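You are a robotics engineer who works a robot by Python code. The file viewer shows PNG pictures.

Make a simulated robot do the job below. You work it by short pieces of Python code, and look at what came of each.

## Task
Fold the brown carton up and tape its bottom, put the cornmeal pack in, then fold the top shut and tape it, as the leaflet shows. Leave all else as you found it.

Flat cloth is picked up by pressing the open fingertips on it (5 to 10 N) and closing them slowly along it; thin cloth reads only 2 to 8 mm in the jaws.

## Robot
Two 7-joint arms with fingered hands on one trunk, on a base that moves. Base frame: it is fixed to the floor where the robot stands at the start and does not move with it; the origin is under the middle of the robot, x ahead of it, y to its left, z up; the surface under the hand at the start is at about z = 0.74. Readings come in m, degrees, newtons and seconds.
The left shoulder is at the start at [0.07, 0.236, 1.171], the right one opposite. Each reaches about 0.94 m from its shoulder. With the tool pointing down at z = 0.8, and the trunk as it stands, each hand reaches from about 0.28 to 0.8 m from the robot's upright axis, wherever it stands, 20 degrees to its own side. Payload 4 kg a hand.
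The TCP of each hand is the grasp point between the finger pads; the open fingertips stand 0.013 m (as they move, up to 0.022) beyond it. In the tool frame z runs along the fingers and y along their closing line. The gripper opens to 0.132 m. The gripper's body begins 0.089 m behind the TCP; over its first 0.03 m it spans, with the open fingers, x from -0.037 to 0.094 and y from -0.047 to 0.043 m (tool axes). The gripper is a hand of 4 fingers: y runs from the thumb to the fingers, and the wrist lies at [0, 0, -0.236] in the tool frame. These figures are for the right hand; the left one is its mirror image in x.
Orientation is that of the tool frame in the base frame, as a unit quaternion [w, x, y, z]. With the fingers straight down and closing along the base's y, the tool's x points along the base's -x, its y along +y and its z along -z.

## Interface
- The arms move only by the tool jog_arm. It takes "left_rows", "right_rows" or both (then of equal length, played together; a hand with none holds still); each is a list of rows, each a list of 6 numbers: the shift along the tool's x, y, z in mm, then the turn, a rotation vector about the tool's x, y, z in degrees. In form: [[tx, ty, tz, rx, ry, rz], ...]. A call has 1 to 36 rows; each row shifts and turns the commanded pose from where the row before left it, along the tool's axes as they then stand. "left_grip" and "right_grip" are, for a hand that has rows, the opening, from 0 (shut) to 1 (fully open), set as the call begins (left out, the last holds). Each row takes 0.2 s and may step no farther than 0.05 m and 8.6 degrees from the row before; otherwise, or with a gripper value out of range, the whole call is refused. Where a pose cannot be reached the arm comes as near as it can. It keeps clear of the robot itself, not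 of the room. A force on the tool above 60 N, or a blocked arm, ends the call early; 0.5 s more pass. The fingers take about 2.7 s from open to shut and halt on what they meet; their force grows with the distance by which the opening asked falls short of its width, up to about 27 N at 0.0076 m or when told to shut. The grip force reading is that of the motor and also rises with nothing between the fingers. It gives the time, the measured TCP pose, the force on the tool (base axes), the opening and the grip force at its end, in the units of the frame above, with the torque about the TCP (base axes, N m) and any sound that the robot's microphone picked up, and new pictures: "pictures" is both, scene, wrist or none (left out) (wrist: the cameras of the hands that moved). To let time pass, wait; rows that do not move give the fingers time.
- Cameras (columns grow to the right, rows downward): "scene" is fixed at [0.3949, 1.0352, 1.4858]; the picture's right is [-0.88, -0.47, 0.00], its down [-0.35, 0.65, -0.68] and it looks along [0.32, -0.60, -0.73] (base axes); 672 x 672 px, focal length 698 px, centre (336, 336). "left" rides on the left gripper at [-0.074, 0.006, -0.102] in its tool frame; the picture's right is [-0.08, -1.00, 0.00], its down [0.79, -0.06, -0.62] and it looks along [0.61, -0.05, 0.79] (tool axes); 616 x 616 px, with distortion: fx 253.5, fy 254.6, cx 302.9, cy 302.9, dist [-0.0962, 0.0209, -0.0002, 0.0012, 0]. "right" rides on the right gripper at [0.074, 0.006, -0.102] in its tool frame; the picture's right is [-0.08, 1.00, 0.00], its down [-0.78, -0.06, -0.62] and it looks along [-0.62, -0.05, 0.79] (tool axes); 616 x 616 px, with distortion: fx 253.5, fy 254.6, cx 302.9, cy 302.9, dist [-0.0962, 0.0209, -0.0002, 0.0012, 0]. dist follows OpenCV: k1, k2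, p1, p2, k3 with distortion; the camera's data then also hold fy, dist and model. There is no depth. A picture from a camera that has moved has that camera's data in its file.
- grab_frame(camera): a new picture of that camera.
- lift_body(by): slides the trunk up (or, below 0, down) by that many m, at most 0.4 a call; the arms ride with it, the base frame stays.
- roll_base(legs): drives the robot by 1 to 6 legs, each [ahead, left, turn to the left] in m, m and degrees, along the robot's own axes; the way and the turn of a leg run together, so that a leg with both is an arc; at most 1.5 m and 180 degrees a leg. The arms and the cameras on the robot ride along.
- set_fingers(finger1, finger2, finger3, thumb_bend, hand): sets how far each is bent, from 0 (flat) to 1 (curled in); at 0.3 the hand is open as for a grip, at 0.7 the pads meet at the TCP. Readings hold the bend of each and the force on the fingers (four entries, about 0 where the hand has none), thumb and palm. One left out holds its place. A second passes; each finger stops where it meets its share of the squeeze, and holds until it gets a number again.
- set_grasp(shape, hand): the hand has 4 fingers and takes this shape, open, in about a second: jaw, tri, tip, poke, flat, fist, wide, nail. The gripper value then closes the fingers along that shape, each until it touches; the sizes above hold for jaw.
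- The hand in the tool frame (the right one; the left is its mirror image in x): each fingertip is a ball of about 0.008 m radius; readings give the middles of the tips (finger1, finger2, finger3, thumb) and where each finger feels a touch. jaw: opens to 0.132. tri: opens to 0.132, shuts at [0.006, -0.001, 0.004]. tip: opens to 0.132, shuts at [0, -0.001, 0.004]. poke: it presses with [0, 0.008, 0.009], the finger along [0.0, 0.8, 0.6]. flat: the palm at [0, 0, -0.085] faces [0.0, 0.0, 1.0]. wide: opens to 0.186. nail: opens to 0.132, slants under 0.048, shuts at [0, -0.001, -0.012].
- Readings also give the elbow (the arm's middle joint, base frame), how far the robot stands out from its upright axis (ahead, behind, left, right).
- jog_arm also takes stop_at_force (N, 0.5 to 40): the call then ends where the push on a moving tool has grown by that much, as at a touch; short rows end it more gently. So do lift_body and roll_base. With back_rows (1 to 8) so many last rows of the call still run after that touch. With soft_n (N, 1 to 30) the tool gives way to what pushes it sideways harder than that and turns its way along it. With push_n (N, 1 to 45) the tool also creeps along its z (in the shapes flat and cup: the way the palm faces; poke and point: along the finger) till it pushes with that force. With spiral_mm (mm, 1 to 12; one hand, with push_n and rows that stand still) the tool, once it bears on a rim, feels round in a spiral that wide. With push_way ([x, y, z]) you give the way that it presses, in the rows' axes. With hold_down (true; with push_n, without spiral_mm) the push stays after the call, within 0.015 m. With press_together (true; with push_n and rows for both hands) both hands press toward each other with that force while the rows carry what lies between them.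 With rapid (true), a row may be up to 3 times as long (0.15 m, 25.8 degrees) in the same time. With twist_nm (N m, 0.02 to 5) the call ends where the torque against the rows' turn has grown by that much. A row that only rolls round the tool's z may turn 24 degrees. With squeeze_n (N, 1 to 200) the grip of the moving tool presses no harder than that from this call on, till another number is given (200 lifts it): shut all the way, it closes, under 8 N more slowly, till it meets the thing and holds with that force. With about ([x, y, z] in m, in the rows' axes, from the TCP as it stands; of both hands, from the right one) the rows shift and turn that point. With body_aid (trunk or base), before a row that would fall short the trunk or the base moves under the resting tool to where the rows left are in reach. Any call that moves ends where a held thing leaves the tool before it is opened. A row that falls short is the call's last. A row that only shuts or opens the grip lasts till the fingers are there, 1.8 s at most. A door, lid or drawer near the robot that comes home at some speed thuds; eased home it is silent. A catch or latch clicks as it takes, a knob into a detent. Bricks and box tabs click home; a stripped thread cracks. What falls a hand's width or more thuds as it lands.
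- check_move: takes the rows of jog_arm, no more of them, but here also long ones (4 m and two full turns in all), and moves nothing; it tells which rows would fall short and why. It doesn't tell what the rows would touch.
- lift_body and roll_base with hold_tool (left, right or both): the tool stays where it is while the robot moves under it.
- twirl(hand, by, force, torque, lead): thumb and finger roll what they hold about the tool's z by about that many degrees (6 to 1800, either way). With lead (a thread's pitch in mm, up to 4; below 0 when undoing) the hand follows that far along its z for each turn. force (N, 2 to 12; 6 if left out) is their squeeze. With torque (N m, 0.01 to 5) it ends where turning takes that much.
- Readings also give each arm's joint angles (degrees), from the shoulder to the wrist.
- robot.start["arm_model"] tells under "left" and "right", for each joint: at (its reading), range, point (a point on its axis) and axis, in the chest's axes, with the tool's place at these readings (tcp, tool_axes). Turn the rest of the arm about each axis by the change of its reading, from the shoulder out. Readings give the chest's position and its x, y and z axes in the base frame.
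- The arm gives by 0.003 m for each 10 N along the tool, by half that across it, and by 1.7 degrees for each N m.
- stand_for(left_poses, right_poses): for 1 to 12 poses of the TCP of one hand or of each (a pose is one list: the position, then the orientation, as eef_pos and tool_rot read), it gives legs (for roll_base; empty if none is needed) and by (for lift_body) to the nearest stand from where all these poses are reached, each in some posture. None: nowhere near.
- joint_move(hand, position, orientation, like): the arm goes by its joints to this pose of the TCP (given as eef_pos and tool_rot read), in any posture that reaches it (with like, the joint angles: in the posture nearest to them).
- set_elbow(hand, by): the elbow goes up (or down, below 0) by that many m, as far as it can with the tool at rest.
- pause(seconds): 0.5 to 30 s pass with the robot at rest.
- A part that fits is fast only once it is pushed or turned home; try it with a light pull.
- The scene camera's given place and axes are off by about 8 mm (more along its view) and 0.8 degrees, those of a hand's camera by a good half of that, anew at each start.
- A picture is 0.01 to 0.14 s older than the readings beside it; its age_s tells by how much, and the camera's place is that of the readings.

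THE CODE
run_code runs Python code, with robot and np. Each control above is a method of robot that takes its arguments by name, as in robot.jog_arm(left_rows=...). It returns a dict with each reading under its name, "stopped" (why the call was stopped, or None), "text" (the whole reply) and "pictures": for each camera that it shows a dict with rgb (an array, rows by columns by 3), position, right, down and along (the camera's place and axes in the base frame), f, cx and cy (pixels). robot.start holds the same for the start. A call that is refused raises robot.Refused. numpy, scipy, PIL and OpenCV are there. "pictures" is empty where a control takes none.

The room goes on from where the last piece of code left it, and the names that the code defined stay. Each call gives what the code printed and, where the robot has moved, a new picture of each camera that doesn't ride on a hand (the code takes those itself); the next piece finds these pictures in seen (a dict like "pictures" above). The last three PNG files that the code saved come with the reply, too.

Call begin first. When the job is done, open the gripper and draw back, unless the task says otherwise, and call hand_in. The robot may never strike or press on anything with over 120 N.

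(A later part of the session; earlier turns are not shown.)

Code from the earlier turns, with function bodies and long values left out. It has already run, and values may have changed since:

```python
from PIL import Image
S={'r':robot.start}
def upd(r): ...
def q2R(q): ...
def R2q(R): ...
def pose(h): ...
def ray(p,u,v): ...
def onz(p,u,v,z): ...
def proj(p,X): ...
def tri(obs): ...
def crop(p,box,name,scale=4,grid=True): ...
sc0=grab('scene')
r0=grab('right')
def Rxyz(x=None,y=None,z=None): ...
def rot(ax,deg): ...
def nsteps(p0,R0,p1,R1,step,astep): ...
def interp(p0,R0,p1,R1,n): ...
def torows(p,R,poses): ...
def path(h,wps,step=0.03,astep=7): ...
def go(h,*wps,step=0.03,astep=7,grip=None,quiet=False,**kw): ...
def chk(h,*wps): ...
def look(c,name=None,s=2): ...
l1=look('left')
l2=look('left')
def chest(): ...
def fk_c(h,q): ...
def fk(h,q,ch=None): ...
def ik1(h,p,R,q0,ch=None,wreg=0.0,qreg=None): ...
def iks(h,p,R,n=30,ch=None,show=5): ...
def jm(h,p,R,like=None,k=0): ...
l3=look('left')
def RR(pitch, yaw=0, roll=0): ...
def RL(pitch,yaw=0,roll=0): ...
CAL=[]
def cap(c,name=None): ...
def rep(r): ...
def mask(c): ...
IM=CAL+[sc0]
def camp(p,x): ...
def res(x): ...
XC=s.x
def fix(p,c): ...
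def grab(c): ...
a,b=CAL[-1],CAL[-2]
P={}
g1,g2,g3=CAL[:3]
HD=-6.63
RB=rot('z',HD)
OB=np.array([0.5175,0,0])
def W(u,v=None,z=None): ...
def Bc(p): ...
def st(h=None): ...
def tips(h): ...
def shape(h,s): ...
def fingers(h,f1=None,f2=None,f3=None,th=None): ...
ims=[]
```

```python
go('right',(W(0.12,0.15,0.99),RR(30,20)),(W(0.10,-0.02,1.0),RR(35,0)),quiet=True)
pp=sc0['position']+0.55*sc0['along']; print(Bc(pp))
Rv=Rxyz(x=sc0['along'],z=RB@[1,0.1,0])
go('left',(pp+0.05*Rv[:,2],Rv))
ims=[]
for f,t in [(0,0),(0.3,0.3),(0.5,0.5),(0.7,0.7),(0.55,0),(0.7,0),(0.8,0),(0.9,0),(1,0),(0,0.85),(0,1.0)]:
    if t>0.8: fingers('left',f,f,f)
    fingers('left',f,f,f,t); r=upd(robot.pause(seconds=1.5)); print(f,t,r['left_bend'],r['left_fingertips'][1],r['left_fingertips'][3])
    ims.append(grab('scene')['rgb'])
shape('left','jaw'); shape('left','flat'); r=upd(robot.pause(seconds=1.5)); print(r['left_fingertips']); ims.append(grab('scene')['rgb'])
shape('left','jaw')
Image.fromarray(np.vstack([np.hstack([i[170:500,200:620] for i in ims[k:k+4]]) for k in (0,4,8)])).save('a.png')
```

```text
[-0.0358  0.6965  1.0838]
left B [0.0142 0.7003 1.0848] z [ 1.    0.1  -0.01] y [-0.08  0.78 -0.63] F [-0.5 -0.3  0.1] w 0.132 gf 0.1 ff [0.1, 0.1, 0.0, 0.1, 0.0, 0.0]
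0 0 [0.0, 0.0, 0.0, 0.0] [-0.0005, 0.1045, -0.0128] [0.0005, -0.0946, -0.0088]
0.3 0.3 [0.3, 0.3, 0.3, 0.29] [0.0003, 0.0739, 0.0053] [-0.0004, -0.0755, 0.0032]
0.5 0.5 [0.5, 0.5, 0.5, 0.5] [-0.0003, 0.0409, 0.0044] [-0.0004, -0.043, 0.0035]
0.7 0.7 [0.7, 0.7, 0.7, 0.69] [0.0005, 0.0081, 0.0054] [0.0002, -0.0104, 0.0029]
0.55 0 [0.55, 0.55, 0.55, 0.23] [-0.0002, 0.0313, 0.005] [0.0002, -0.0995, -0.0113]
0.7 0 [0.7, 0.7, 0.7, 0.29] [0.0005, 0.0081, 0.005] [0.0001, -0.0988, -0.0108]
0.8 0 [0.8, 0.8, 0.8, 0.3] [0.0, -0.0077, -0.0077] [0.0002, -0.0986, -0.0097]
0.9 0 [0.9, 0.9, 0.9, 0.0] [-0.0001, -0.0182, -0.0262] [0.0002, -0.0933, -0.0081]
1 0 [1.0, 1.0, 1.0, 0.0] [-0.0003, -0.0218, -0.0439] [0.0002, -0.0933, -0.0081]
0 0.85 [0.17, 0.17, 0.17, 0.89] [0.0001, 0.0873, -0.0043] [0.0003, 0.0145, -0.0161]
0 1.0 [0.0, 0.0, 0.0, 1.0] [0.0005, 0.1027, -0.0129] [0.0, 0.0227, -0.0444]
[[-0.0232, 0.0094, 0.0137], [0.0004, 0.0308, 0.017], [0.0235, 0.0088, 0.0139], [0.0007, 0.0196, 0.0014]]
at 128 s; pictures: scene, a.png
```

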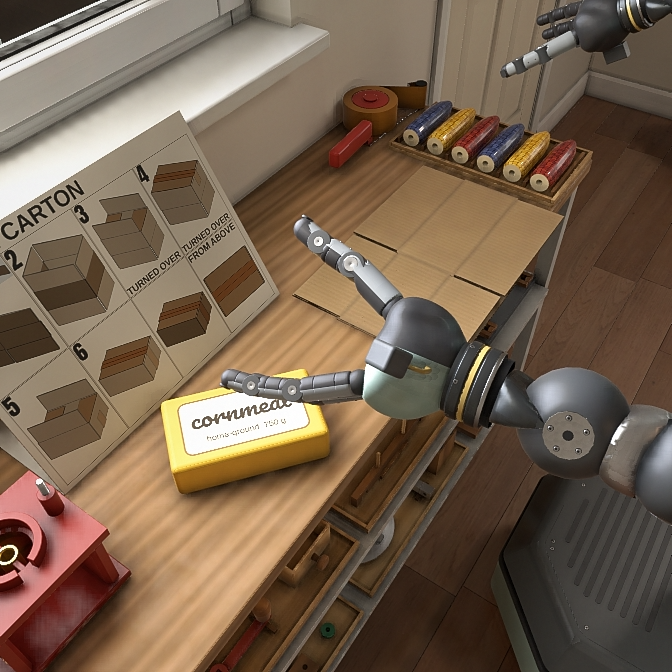

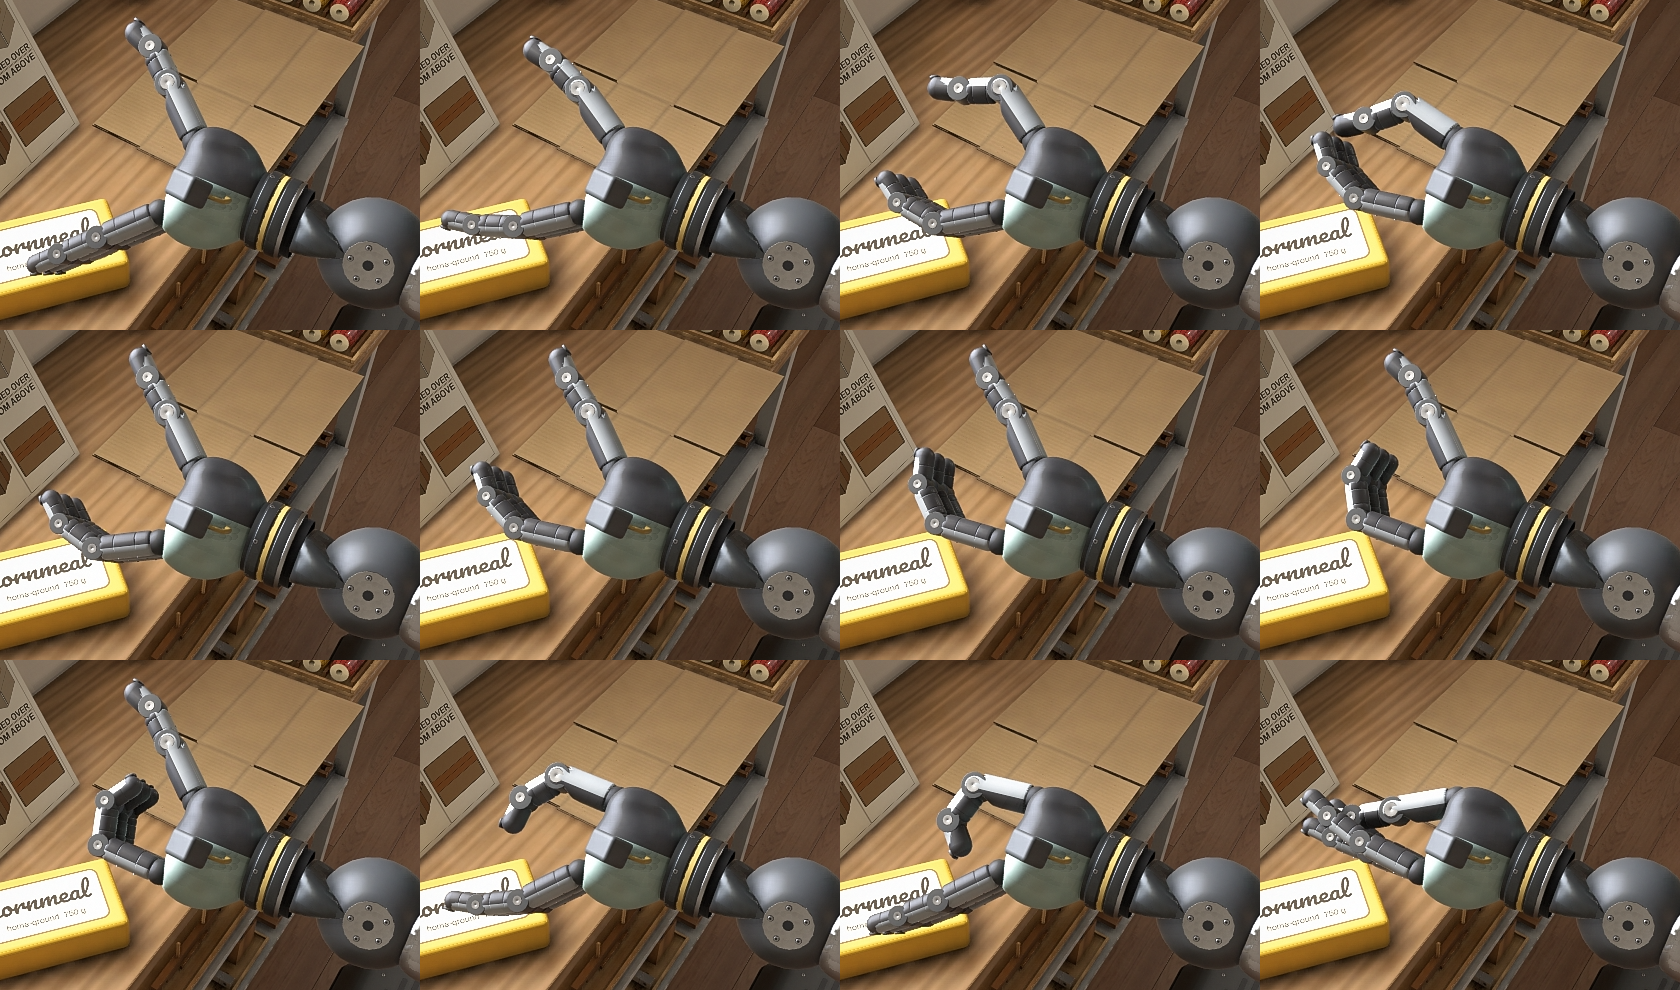

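```python
def TP(X,R,t): return (W(X)-R@np.array(t,float),R)   # pose that puts tool point t at bench point X
def BR(x=None,y=None,z=None): return RB@Rxyz(x=x,y=y,z=z)
Rp=RL(55,-25,0)
go('left',(W(0.03,0.45,0.98),RL(35,-10)),TP((0.04,0.30,0.82),Rp,[0,0,0.005]),grip=0)
print(tips('left'),S['r']['left_joint angles'])
Rt=RR(0,0,-90)
o=iks('right',*TP((-0.03,0.09,0.725),Rt,[0,-0.043,0.0035]))
look('left');
```

```text
left B [0.0369 0.3012 0.826 ] z [ 0.52 -0.24 -0.82] y [ 0.42  0.91 -0.  ] F [-0.6  0.2 -0.4] w 0.006 gf 0.0 ff [0.0, 0.0, 0.1, 0.0, 0.0, 0.0]
[[0.0597 0.2985 0.8346]
 [0.0439 0.3065 0.8204]
 [0.0261 0.3136 0.8079]
 [0.0315 0.284  0.8231]] [-14.4, 9.6, -15.0, 118.4, -22.2, -65.0, 106.5]
30 [-22.   9. -44.  76.  54.  30.  21.] elbow [ 0.05 -0.01  0.99]
29 [-22.   9. -46.  76.  55.  30.  22.] elbow [ 0.05 -0.01  0.99]
28 [-27.   5. -34.  79.  41.  35.  13.] elbow [0.03 0.01 1.  ]
24 [-19.  11. -51.  75.  60.  27.  26.] elbow [ 0.06 -0.02  0.99]
23 [-30.  -0. -24.  81.  27.  39.   5.] elbow [0.01 0.04 1.01]
at 133 s; pictures: scene, left.png
```

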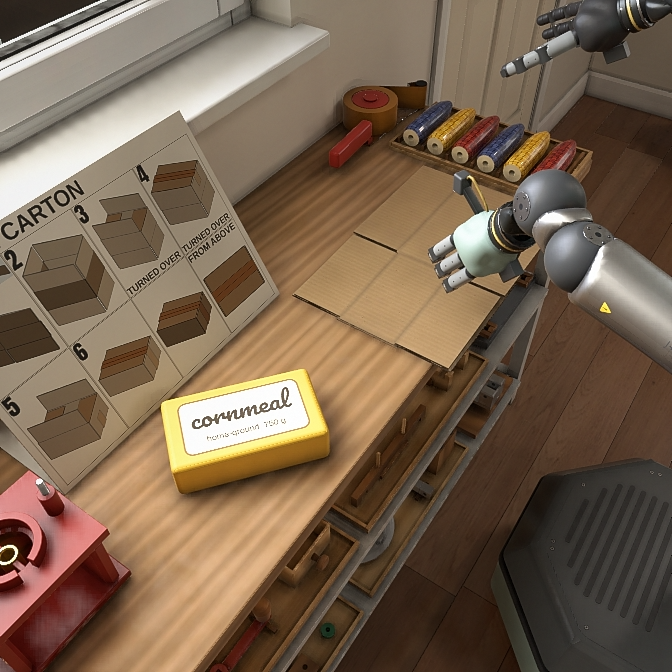

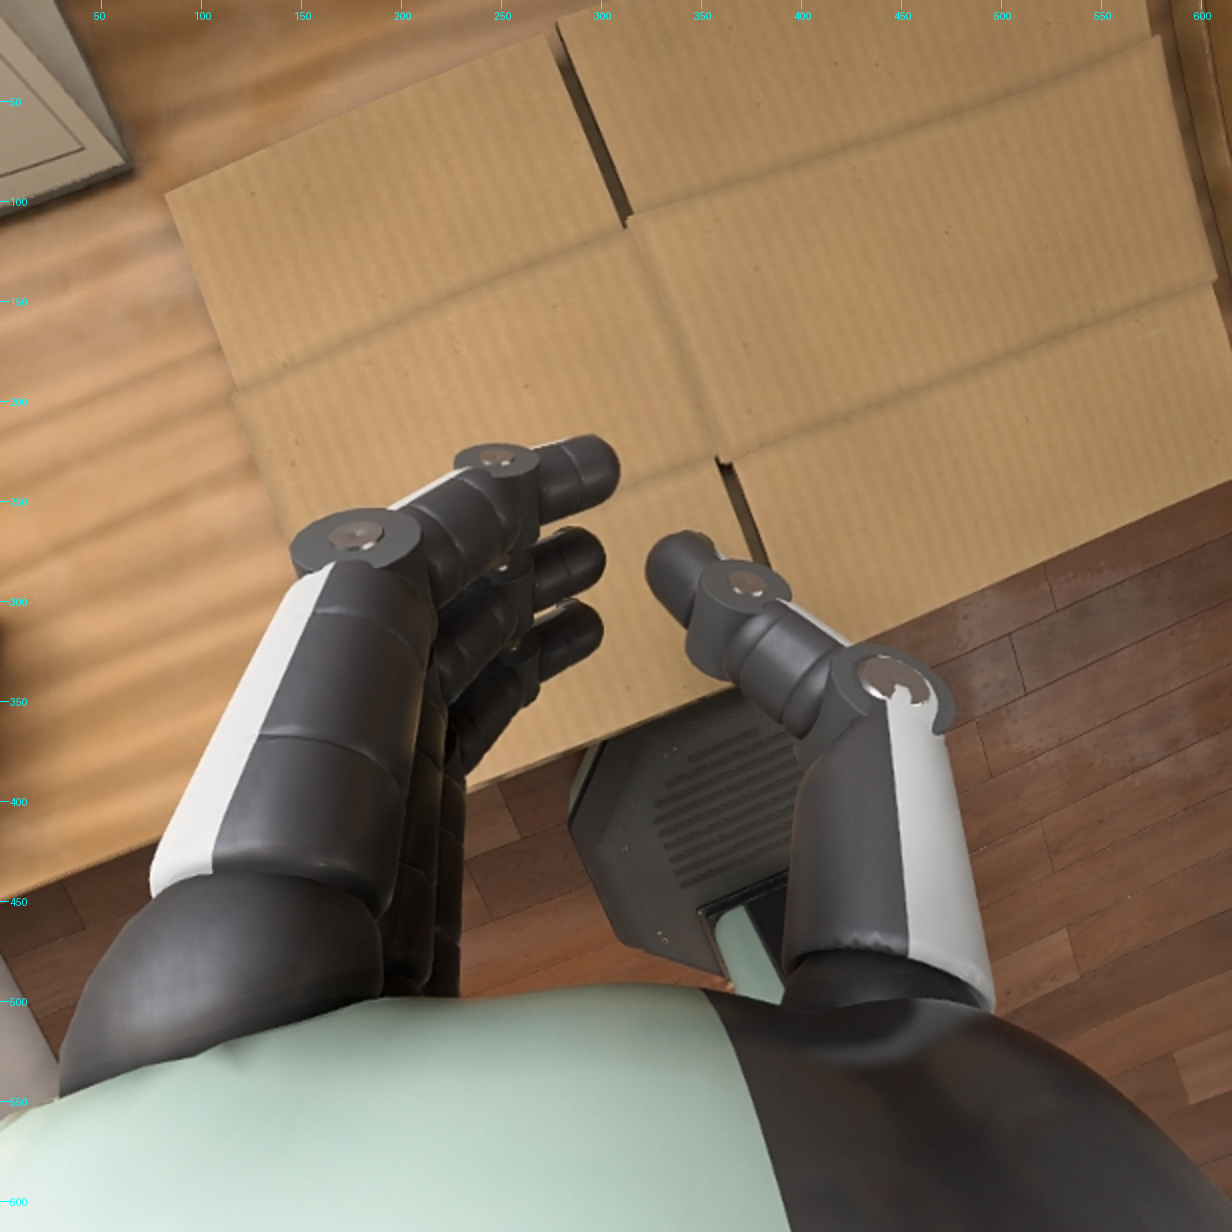

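```python
def rel(h,d,**kw):
    p,R=pose(h); return go(h,(p+RB@np.array(d,float),R),**kw)
rel('left',[0.005,-0.02,-0.03])
rel('left',[0,0,-0.04],step=0.004,stop_at_force=6)
print(tips('left'))
TH=[0,-0.043,0.0035]
go('right',(W(-0.05,0.0,0.90),RR(15,0,-60)),TP((-0.06,0.08,0.722),Rt,TH),grip=0.5)
print(tips('right'),S['r']['right_joint angles'])
look('right');
```

```text
left B [0.0449 0.2812 0.7971] z [ 0.52 -0.24 -0.82] y [ 0.42  0.91 -0.  ] F [-0.4  0.5 -0.3] w 0.0 gf 27.3 ff [0.1, 0.1, 0.1, 0.0, 0.0, 0.0]
  off by 0.0033 0.0
STOPPED: stopped in row 8 (left hand): the force on the tool changed by as much as was asked; the commanded pose now lies on the row's line, as far along as the tool got
>> stopped in row 8 (left hand): the force on the tool changed by as much as was asked; the commanded pose now lies on the row's line, as far along as the tool got
left B [0.0434 0.2817 0.7741] z [ 0.52 -0.24 -0.82] y [ 0.42  0.91 -0.  ] F [0.4 1.2 1.1] w 0.0 gf 27.7 ff [0.0, 0.0, 0.8, 0.0, 0.0, 0.0]
  off by 0.0171 0.0
[[0.0564 0.2667 0.7873]
 [0.0507 0.288  0.7683]
 [0.0234 0.2833 0.7615]
 [0.0431 0.2807 0.7736]]
right B [-0.0632  0.0809  0.7649] z [ 1. -0.  0.] y [-0.  0.  1.] F [-0.1  0.2  0.2] w 0.0653 gf 0.1 ff [0.0, 0.1, 0.1, 0.0, 0.0, 0.0]
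[[-0.0589  0.1037  0.8057]
 [-0.0578  0.0804  0.806 ]
 [-0.0586  0.0574  0.8055]
 [-0.0588  0.0809  0.7229]] [-25.5, 10.0, -44.4, 76.9, 55.6, 33.0, 23.2]
at 140 s; pictures: scene, right.png
```

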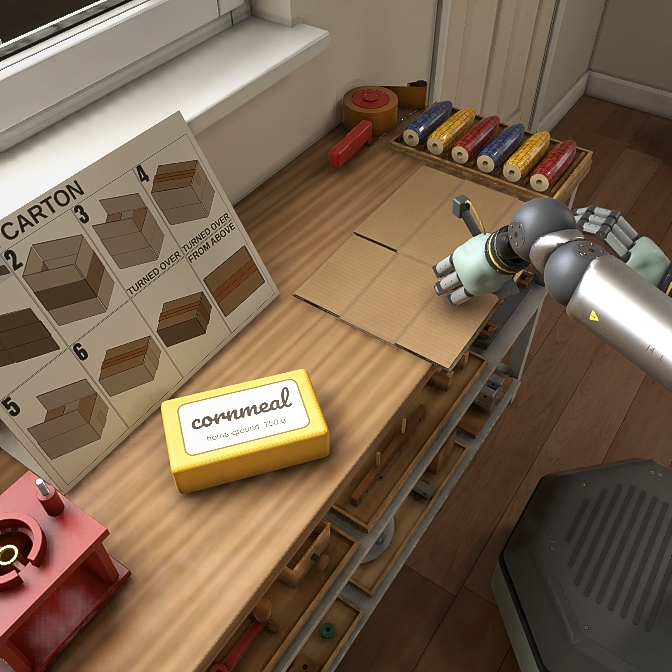

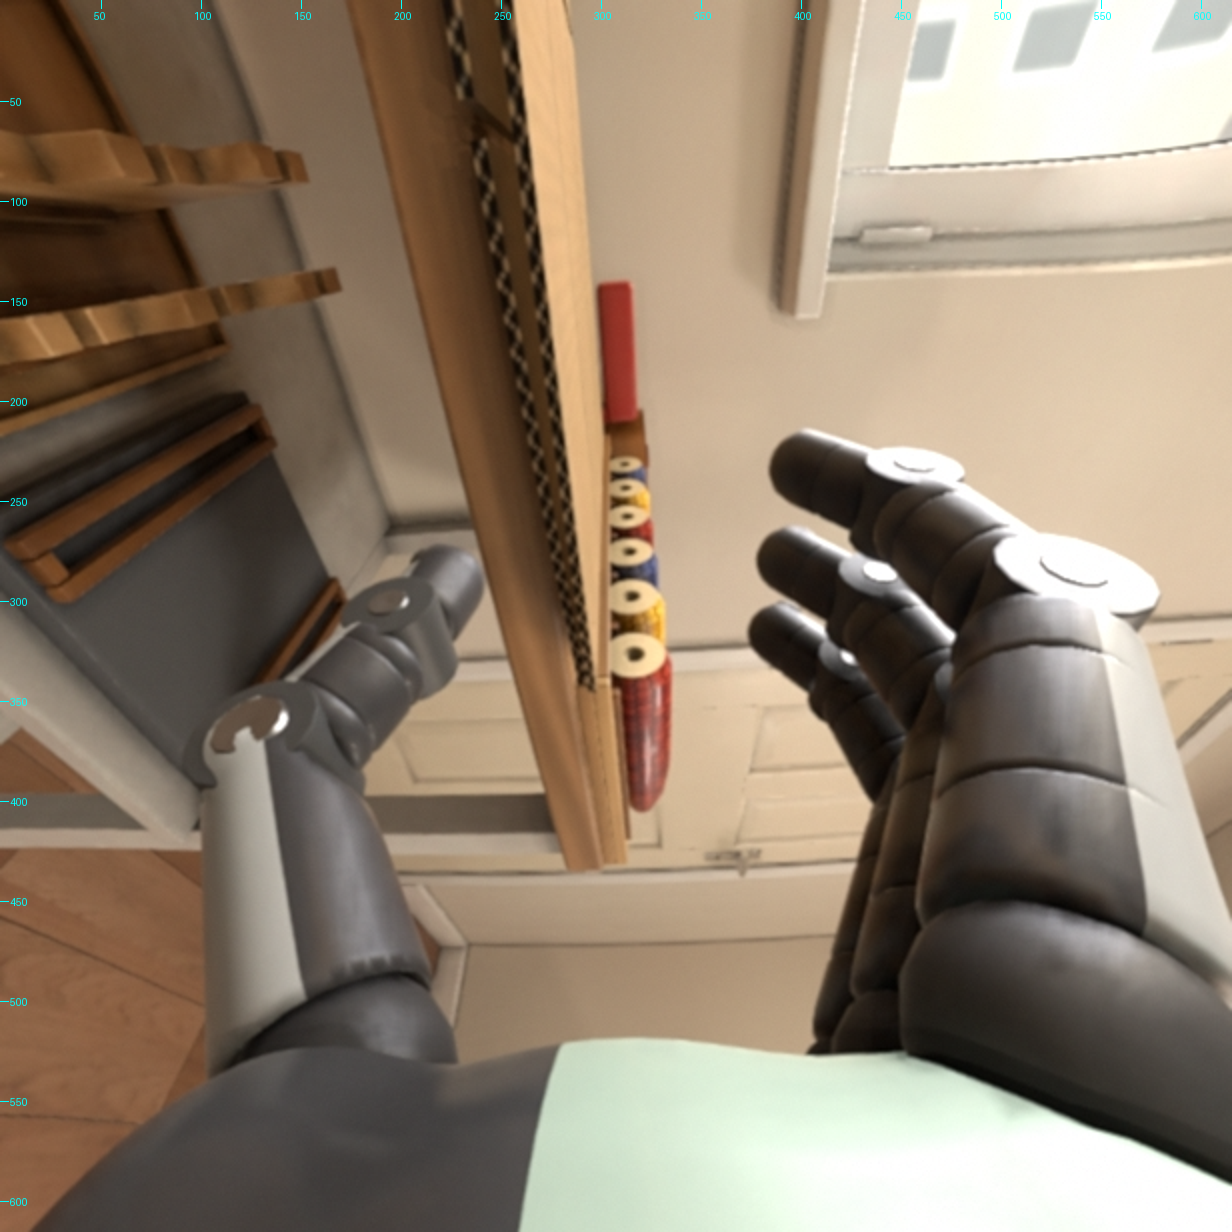

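```python
def jog(h,d=(0,0,0),n=1,hold=0,quiet=False,grip=None,**kw):
    # relative to the commanded pose, d in bench axes (m)
    p,R=pose(h); t=list(R.T@RB@np.array(d,float)*1000/n)
    a={h+'_rows':[[float(x) for x in t]+[0,0,0]]*n+[[0]*6]*hold}
    if grip is not None: a[h+'_grip']=grip
    r=upd(robot.jog_arm(**a,**kw)); rep(r)
    if not quiet: st(h)
    return r
def Fb(h): return RB.T@np.array(S['r'][h+'_ft_force'])
for i in range(12):
    jog('left',(0,0,-0.001),hold=3,quiet=True); print(tips('left')[2],Fb('left').round(1),S['r']['left_finger forces'])
    if Fb('left')[2]>8: break
look('right');
```

```text
[0.0221 0.2827 0.7619] [ 0.8 -0.   2. ] [0.0, 0.0, 0.7, 0.1, 0.0, 0.1]
[0.0218 0.2811 0.7623] [0.3 0.5 4.4] [0.0, 0.0, 3.3, 0.0, 0.1, 0.0]
[0.0217 0.2807 0.7615] [0.3 1.2 4.5] [0.1, 0.0, 4.7, 0.1, 0.1, 0.0]
[0.022  0.2801 0.7618] [0.4 0.4 5.4] [0.0, 0.0, 5.5, 0.0, 0.0, 0.1]
[0.0223 0.2803 0.7617] [1.6 2.2 7.2] [0.0, 0.0, 7.5, 0.1, 0.0, 0.1]
[0.0229 0.2798 0.76  ] [1.9 1.3 7.6] [0.0, 0.0, 7.1, 0.0, 0.0, 0.0]
[0.0224 0.2808 0.7605] [1.3 3.4 9.9] [0.0, 0.0, 9.8, 0.0, 0.1, 0.0]
at 149 s; pictures: scene, right.png
```

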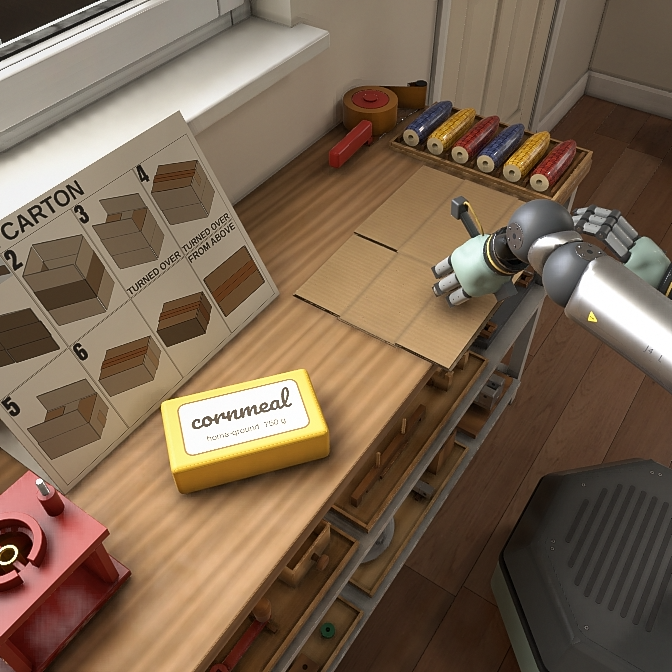

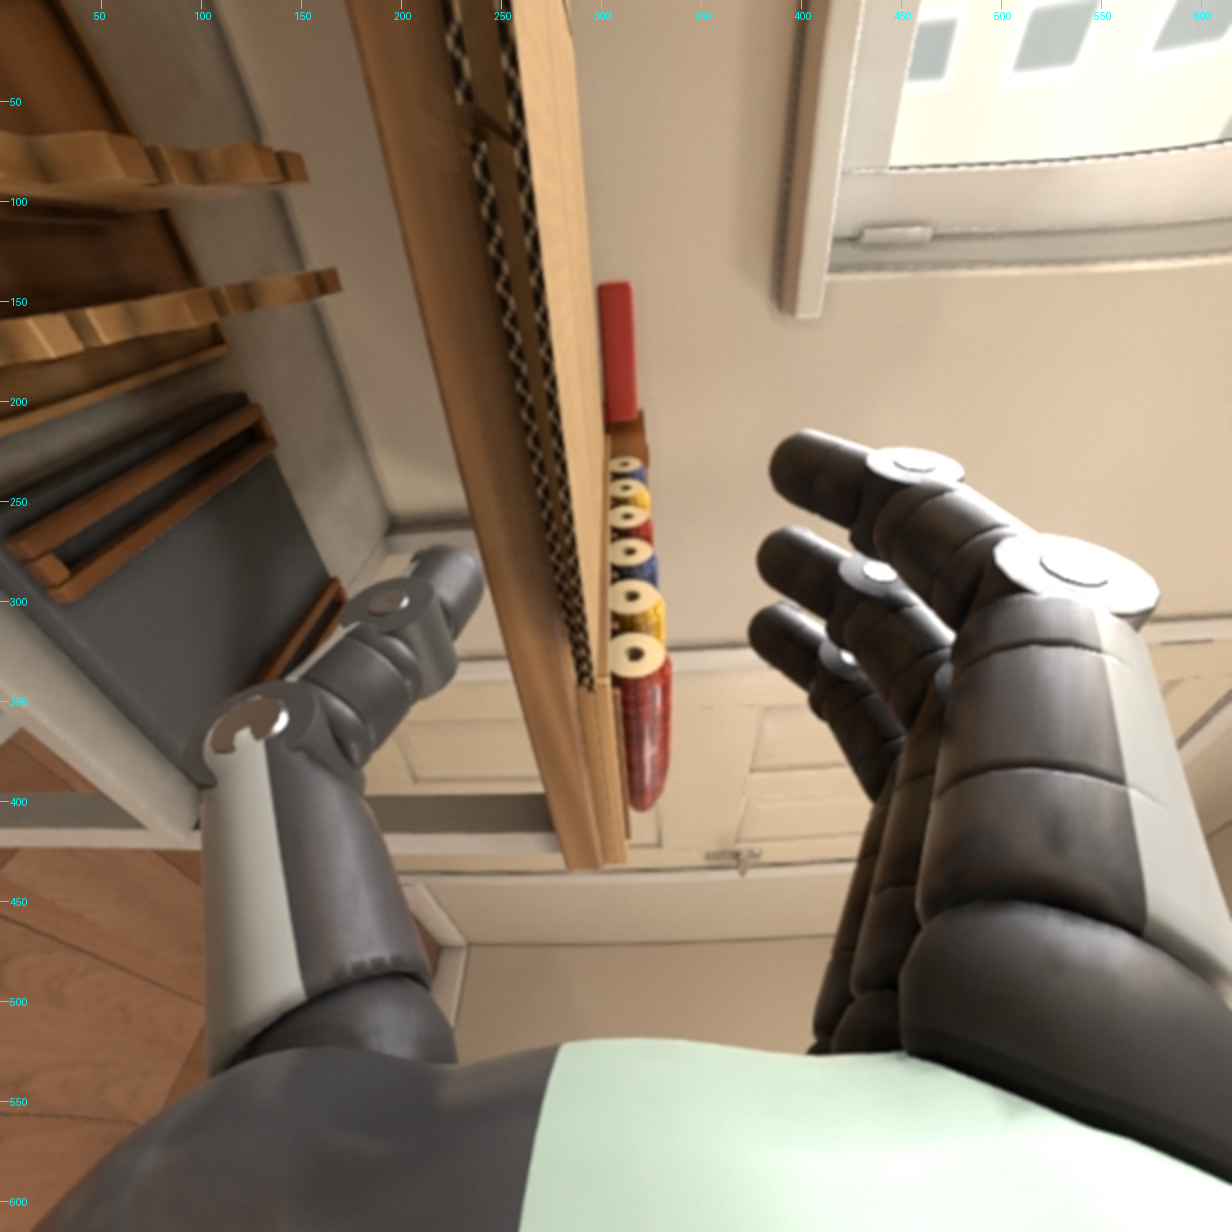

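```python
def arcpt(phi,r,hu=0.061,hz=0.745,off=0.010):
    a=np.radians(phi); return np.array([hu-r*np.cos(a)-off*np.sin(a),0.085,hz+r*np.sin(a)-off*np.cos(a)])
go('right',TP((-0.015,0.085,0.724),Rt,TH),step=0.01,stop_at_force=4)
for phi,r_ in [(0,0.076),(4,0.076),(8,0.076),(14,0.074),(20,0.070),(28,0.067)]:
    go('right',TP(arcpt(phi,r_),Rt,TH),step=0.004,quiet=True,stop_at_force=10); upd(robot.pause(seconds=0.5))
    print(phi,tips('right')[3],Fb('right').round(1),S['r']['right_finger forces'],Fb('left').round(1))
look('right'); look('left');
```

```text
right B [-0.0189  0.0854  0.7685] z [ 1. -0.  0.] y [-0.  0.  1.] F [ 0.3  0.3 -0.2] w 0.0653 gf 0.1 ff [0.0, 0.1, 0.0, 0.0, 0.0, 0.1]
0 [-0.0156  0.084   0.7347] [-0.1 -0.8 -0.4] [0.0, 0.0, 0.1, 0.0, 0.8, 0.0] [1.7 2.2 8.8]
4 [-0.0146  0.0857  0.7404] [-0.4 -2.4 -2.5] [0.1, 0.1, 0.0, 0.0, 2.5, 0.0] [2.5 3.5 9.6]
8 [-0.0165  0.0862  0.7438] [-0.  -1.3 -4.8] [0.0, 0.0, 0.0, 0.0, 4.0, 0.0] [1.4 2.8 9.3]
14 [-0.0129  0.0844  0.7538] [-1.1 -1.5 -5.2] [0.1, 0.0, 0.0, 0.0, 5.8, 0.0] [ 1.9  2.3 12. ]
20 [-0.0094  0.0852  0.7566] [-2.6 -2.3 -5.9] [0.1, 0.1, 0.0, 0.0, 6.9, 0.1] [ 5.2  1.5 14.7]
28 [-0.0043  0.0839  0.7693] [-2.5 -2.2 -8.4] [0.0, 0.1, 0.0, 0.1, 8.5, 0.1] [ 5.   4.4 18. ]
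at 164 s; pictures: scene, right.png, left.png
```

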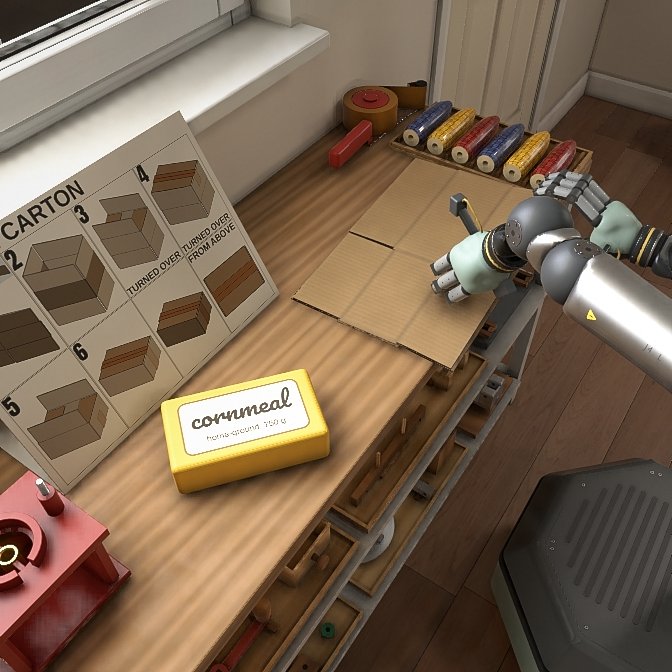

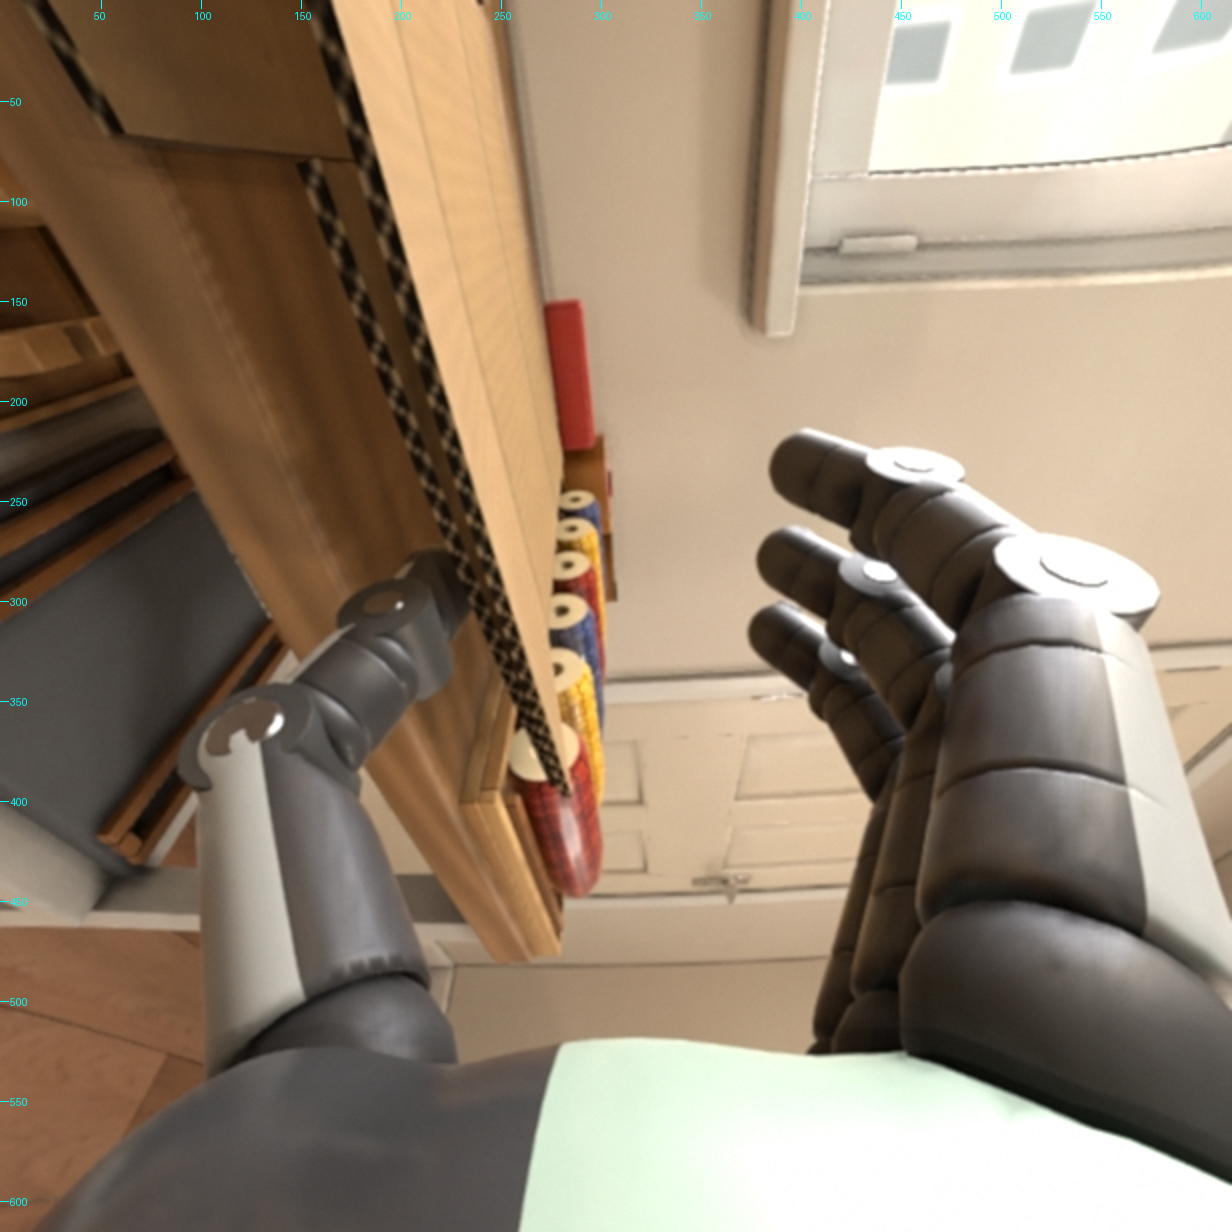

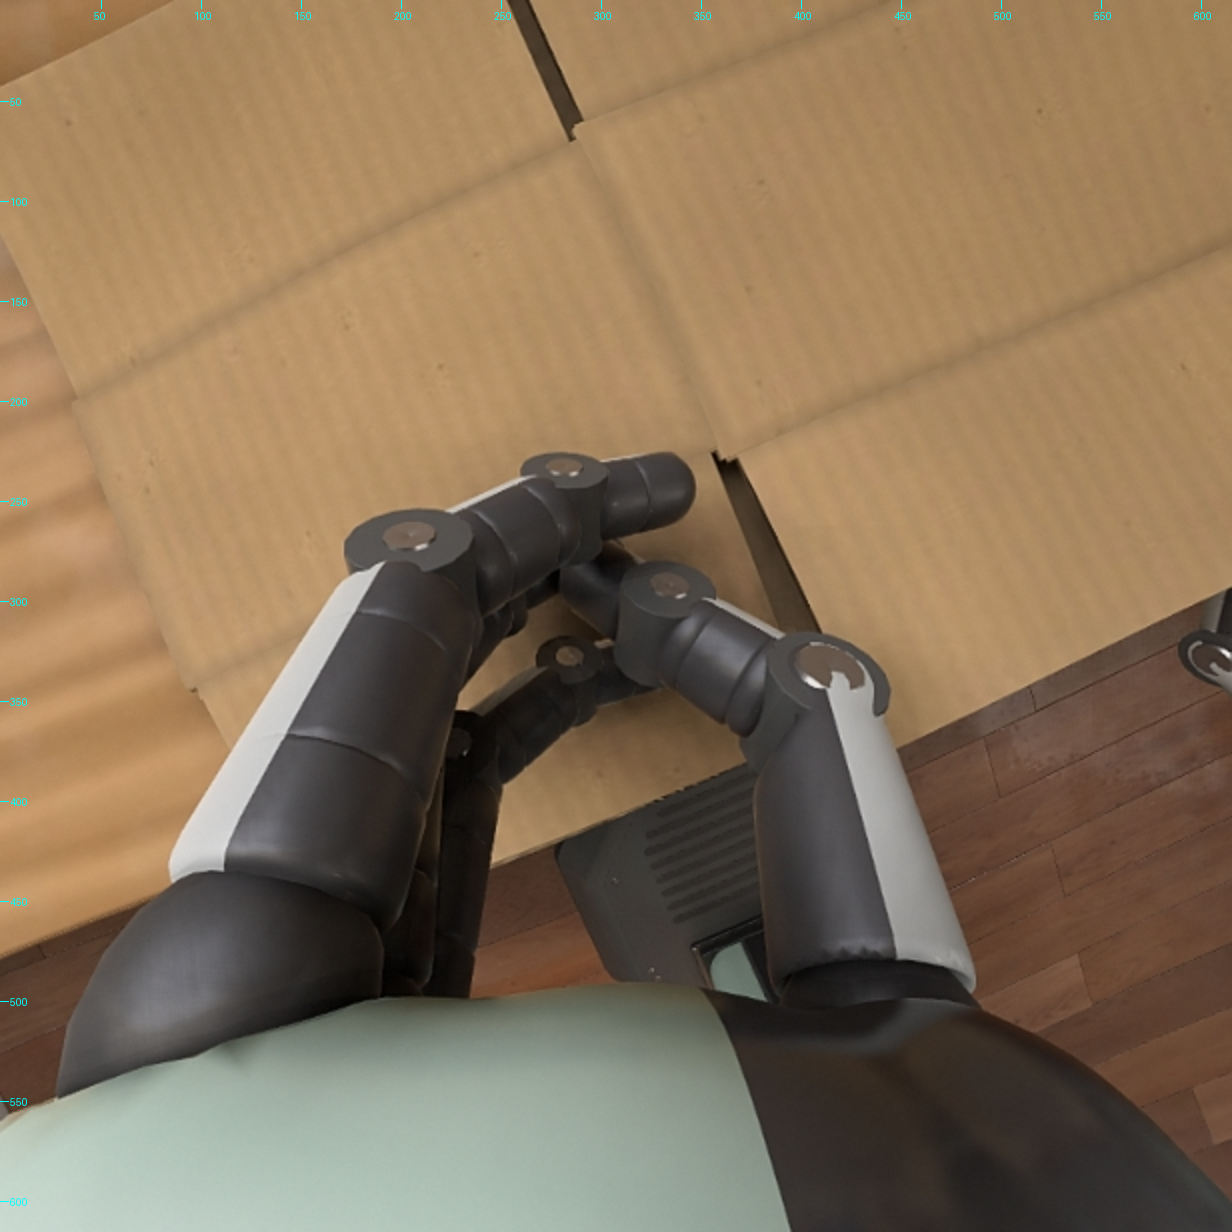

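```python
def onB(p,u,v,axis,val):
    o,d=ray(p,u,v); o=Bc(o); d=RB.T@d; return o+d*(val-o[axis])/d[axis]
pr=grab('right'); ps=grab('scene'); pl=grab('left')
for n,(u,v) in dict(botlong_top=(62,66),botlong_bot=(53,66),botshort_bot=(149,82),toplong_bot=(177,80),toplong_bot0=(155,2),fold=(283,397),bench=(235,400)).items():
    print(n,onB(pr,u,v,0,-0.022))
print(onB(pr,112,160,0,0.0),onB(pr,185,305,0,0.0))
crop(ps,(270,130,600,390),'a.png',4)
```

```text
botlong_top [-0.022   0.1655  0.756 ]
botlong_bot [-0.022   0.1657  0.7537]
botshort_bot [-0.022   0.1602  0.7764]
toplong_bot [-0.022   0.1597  0.7837]
toplong_bot0 [-0.022   0.173   0.7835]
fold [-0.022   0.024   0.7933]
bench [-0.022   0.022   0.7653]
[0.     0.1433 0.7421] [0.     0.0747 0.747 ]
at 166 s; pictures: a.png
```

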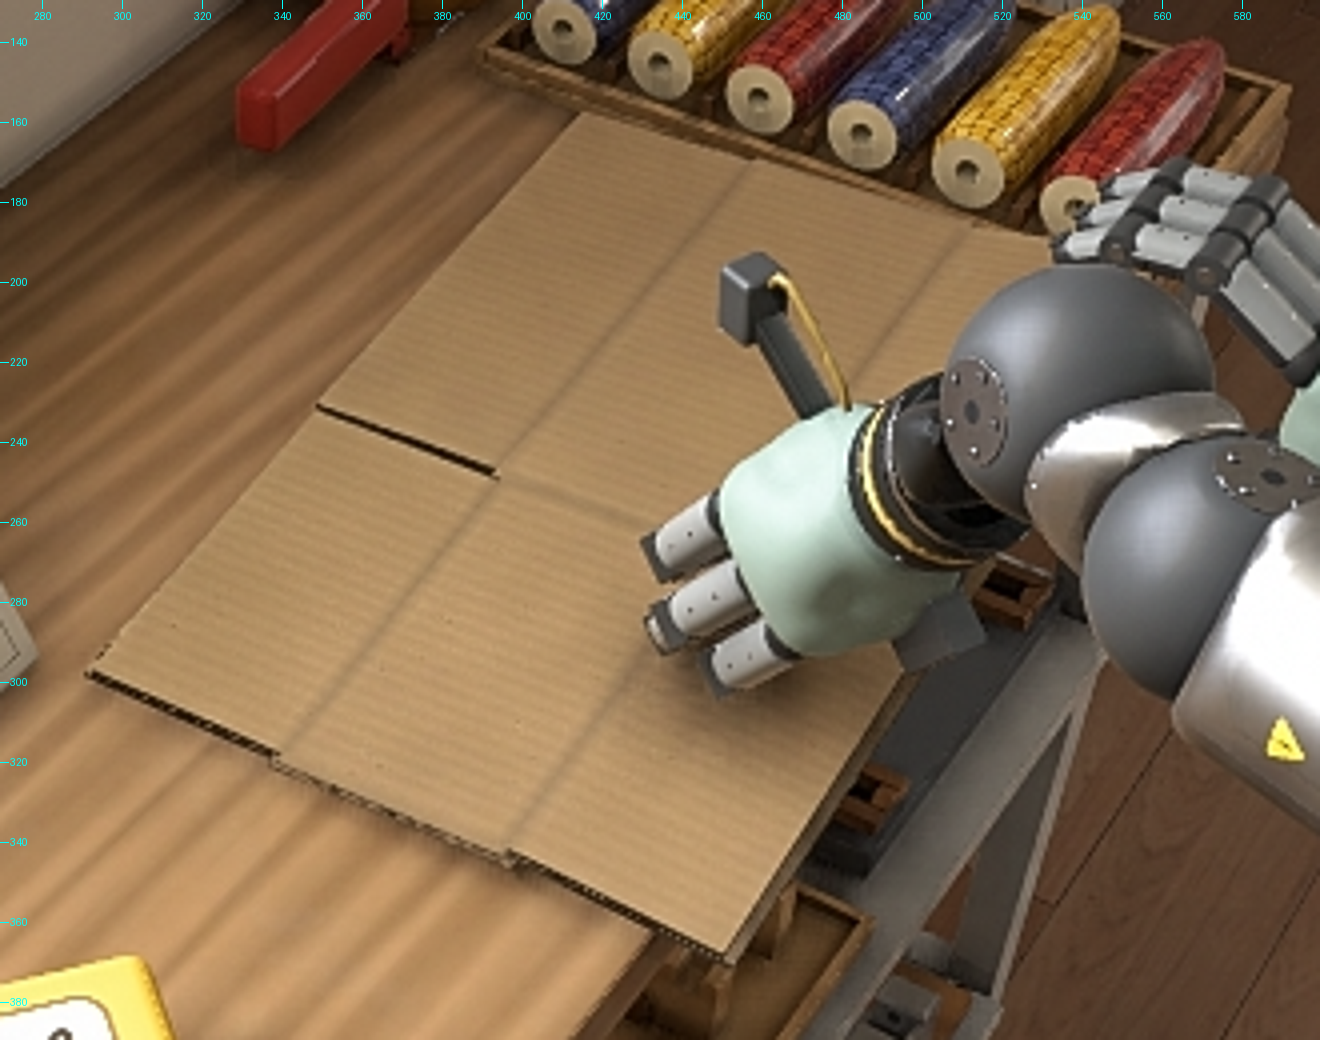

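```python
p0=W(0.0142,0.7003,1.0848)
def tl(u,v,xoff):
    o,d=ray(sc0,u,v); o=Rv.T@(o-p0); d=Rv.T@d; return (o+d*(xoff-o[0])/d[0])[1:].round(3)
for n,k,pts,xo in [('th0',0,[(134,28),(149,45),(167,81),(192,130)],-0.01),('th.3',1,[(533,47),(549,59),(577,88),(613,130)],-0.01),('th.5',2,[(937,87),(958,88),(1000,87),(1035,130)],-0.01),('th.7',3,[(1343,125),(1363,118),(1403,103),(1453,135)],-0.01),
   ('f0',0,[(34,267),(56,257),(96,237),(158,211)],-0.033),('f.3',1,[(449,218),(472,223),(513,226),(578,215)],-0.033),('f.5',2,[(884,181),(895,201),(933,223),(998,217)],-0.033),('f.7',3,[(1320,143),(1326,166),(1354,198),(1417,213)],-0.033)]:
    print(n,[tuple(tl(u-420*k+200,v+170,xo)) for u,v in pts])
```

```text
th0 [(np.float64(-0.099), np.float64(-0.008)), (np.float64(-0.09), np.float64(-0.026)), (np.float64(-0.068), np.float64(-0.051)), (np.float64(-0.04), np.float64(-0.084))]
th.3 [(np.float64(-0.08), np.float64(0.002)), (np.float64(-0.075), np.float64(-0.014)), (np.float64(-0.061), np.float64(-0.045)), (np.float64(-0.04), np.float64(-0.085))]
th.5 [(np.float64(-0.045), np.float64(0.002)), (np.float64(-0.05), np.float64(-0.015)), (np.float64(-0.062), np.float64(-0.047)), (np.float64(-0.041), np.float64(-0.086))]
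th.7 [(np.float64(-0.013), np.float64(0.001)), (np.float64(-0.024), np.float64(-0.013)), (np.float64(-0.046), np.float64(-0.039)), (np.float64(-0.036), np.float64(-0.087))]
f0 [(np.float64(0.102), np.float64(-0.016)), (np.float64(0.088), np.float64(-0.03)), (np.float64(0.062), np.float64(-0.054)), (np.float64(0.026), np.float64(-0.09))]
f.3 [(np.float64(0.07), np.float64(0.003)), (np.float64(0.066), np.float64(-0.016)), (np.float64(0.055), np.float64(-0.048)), (np.float64(0.028), np.float64(-0.091))]
f.5 [(np.float64(0.039), np.float64(0.003)), (np.float64(0.05), np.float64(-0.012)), (np.float64(0.053), np.float64(-0.047)), (np.float64(0.03), np.float64(-0.092))]
f.7 [(np.float64(0.007), np.float64(0.003)), (np.float64(0.022), np.float64(-0.009)), (np.float64(0.036), np.float64(-0.04)), (np.float64(0.027), np.float64(-0.09))]
at 166 s; pictures: none, as the robot has not moved
```

```python
Rt2=RR(18,20,-90)
go('right',TP((-0.004,0.10,0.770),Rt2,TH),step=0.005,astep=3); print(tips('right')[3],Fb('left').round(1))
for v,z in [(0.13,0.768),(0.155,0.767),(0.175,0.769),(0.195,0.770)]:
    go('right',TP((-0.002,v,z),Rt2,TH),step=0.005,quiet=True,stop_at_force=10); upd(robot.pause(seconds=0.5))
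    print(tips('right')[3],Fb('right').round(1),S['r']['right_finger forces'],Fb('left').round(1))
look('right');
```

```text
right B [0.0074 0.1007 0.8111] z [ 0.9   0.32 -0.3 ] y [0.28 0.11 0.95] F [-1.6 -6.8 -9.4] w 0.0677 gf 0.0 ff [0.0, 0.0, 0.1, 0.1, 9.1, 0.1]
  off by 0.0035 0.8
[-0.0011  0.0961  0.7682] [ 3.9  5.1 18.2]
[-0.0032  0.129   0.7679] [-2.9 -7.5 -9. ] [0.1, 0.0, 0.0, 0.0, 10.3, 0.1] [ 1.8  3.8 19.8]
[-0.002   0.1552  0.7666] [ -2.3  -8.7 -10.1] [0.0, 0.0, 0.0, 0.0, 11.8, 0.0] [ 2.1  6.8 20. ]
  off by 0.0044 0.7
[0.0006 0.1788 0.774 ] [-0.2 -2.7 -5. ] [0.1, 0.0, 0.0, 0.0, 4.3, 0.1] [-1.2  3.  11.7]
[-0.0027  0.1966  0.7712] [-1.7 -1.2 -2.6] [0.1, 0.1, 0.0, 0.0, 3.0, 0.0] [ 0.5  2.7 11.2]
at 180 s; pictures: scene, right.png
```

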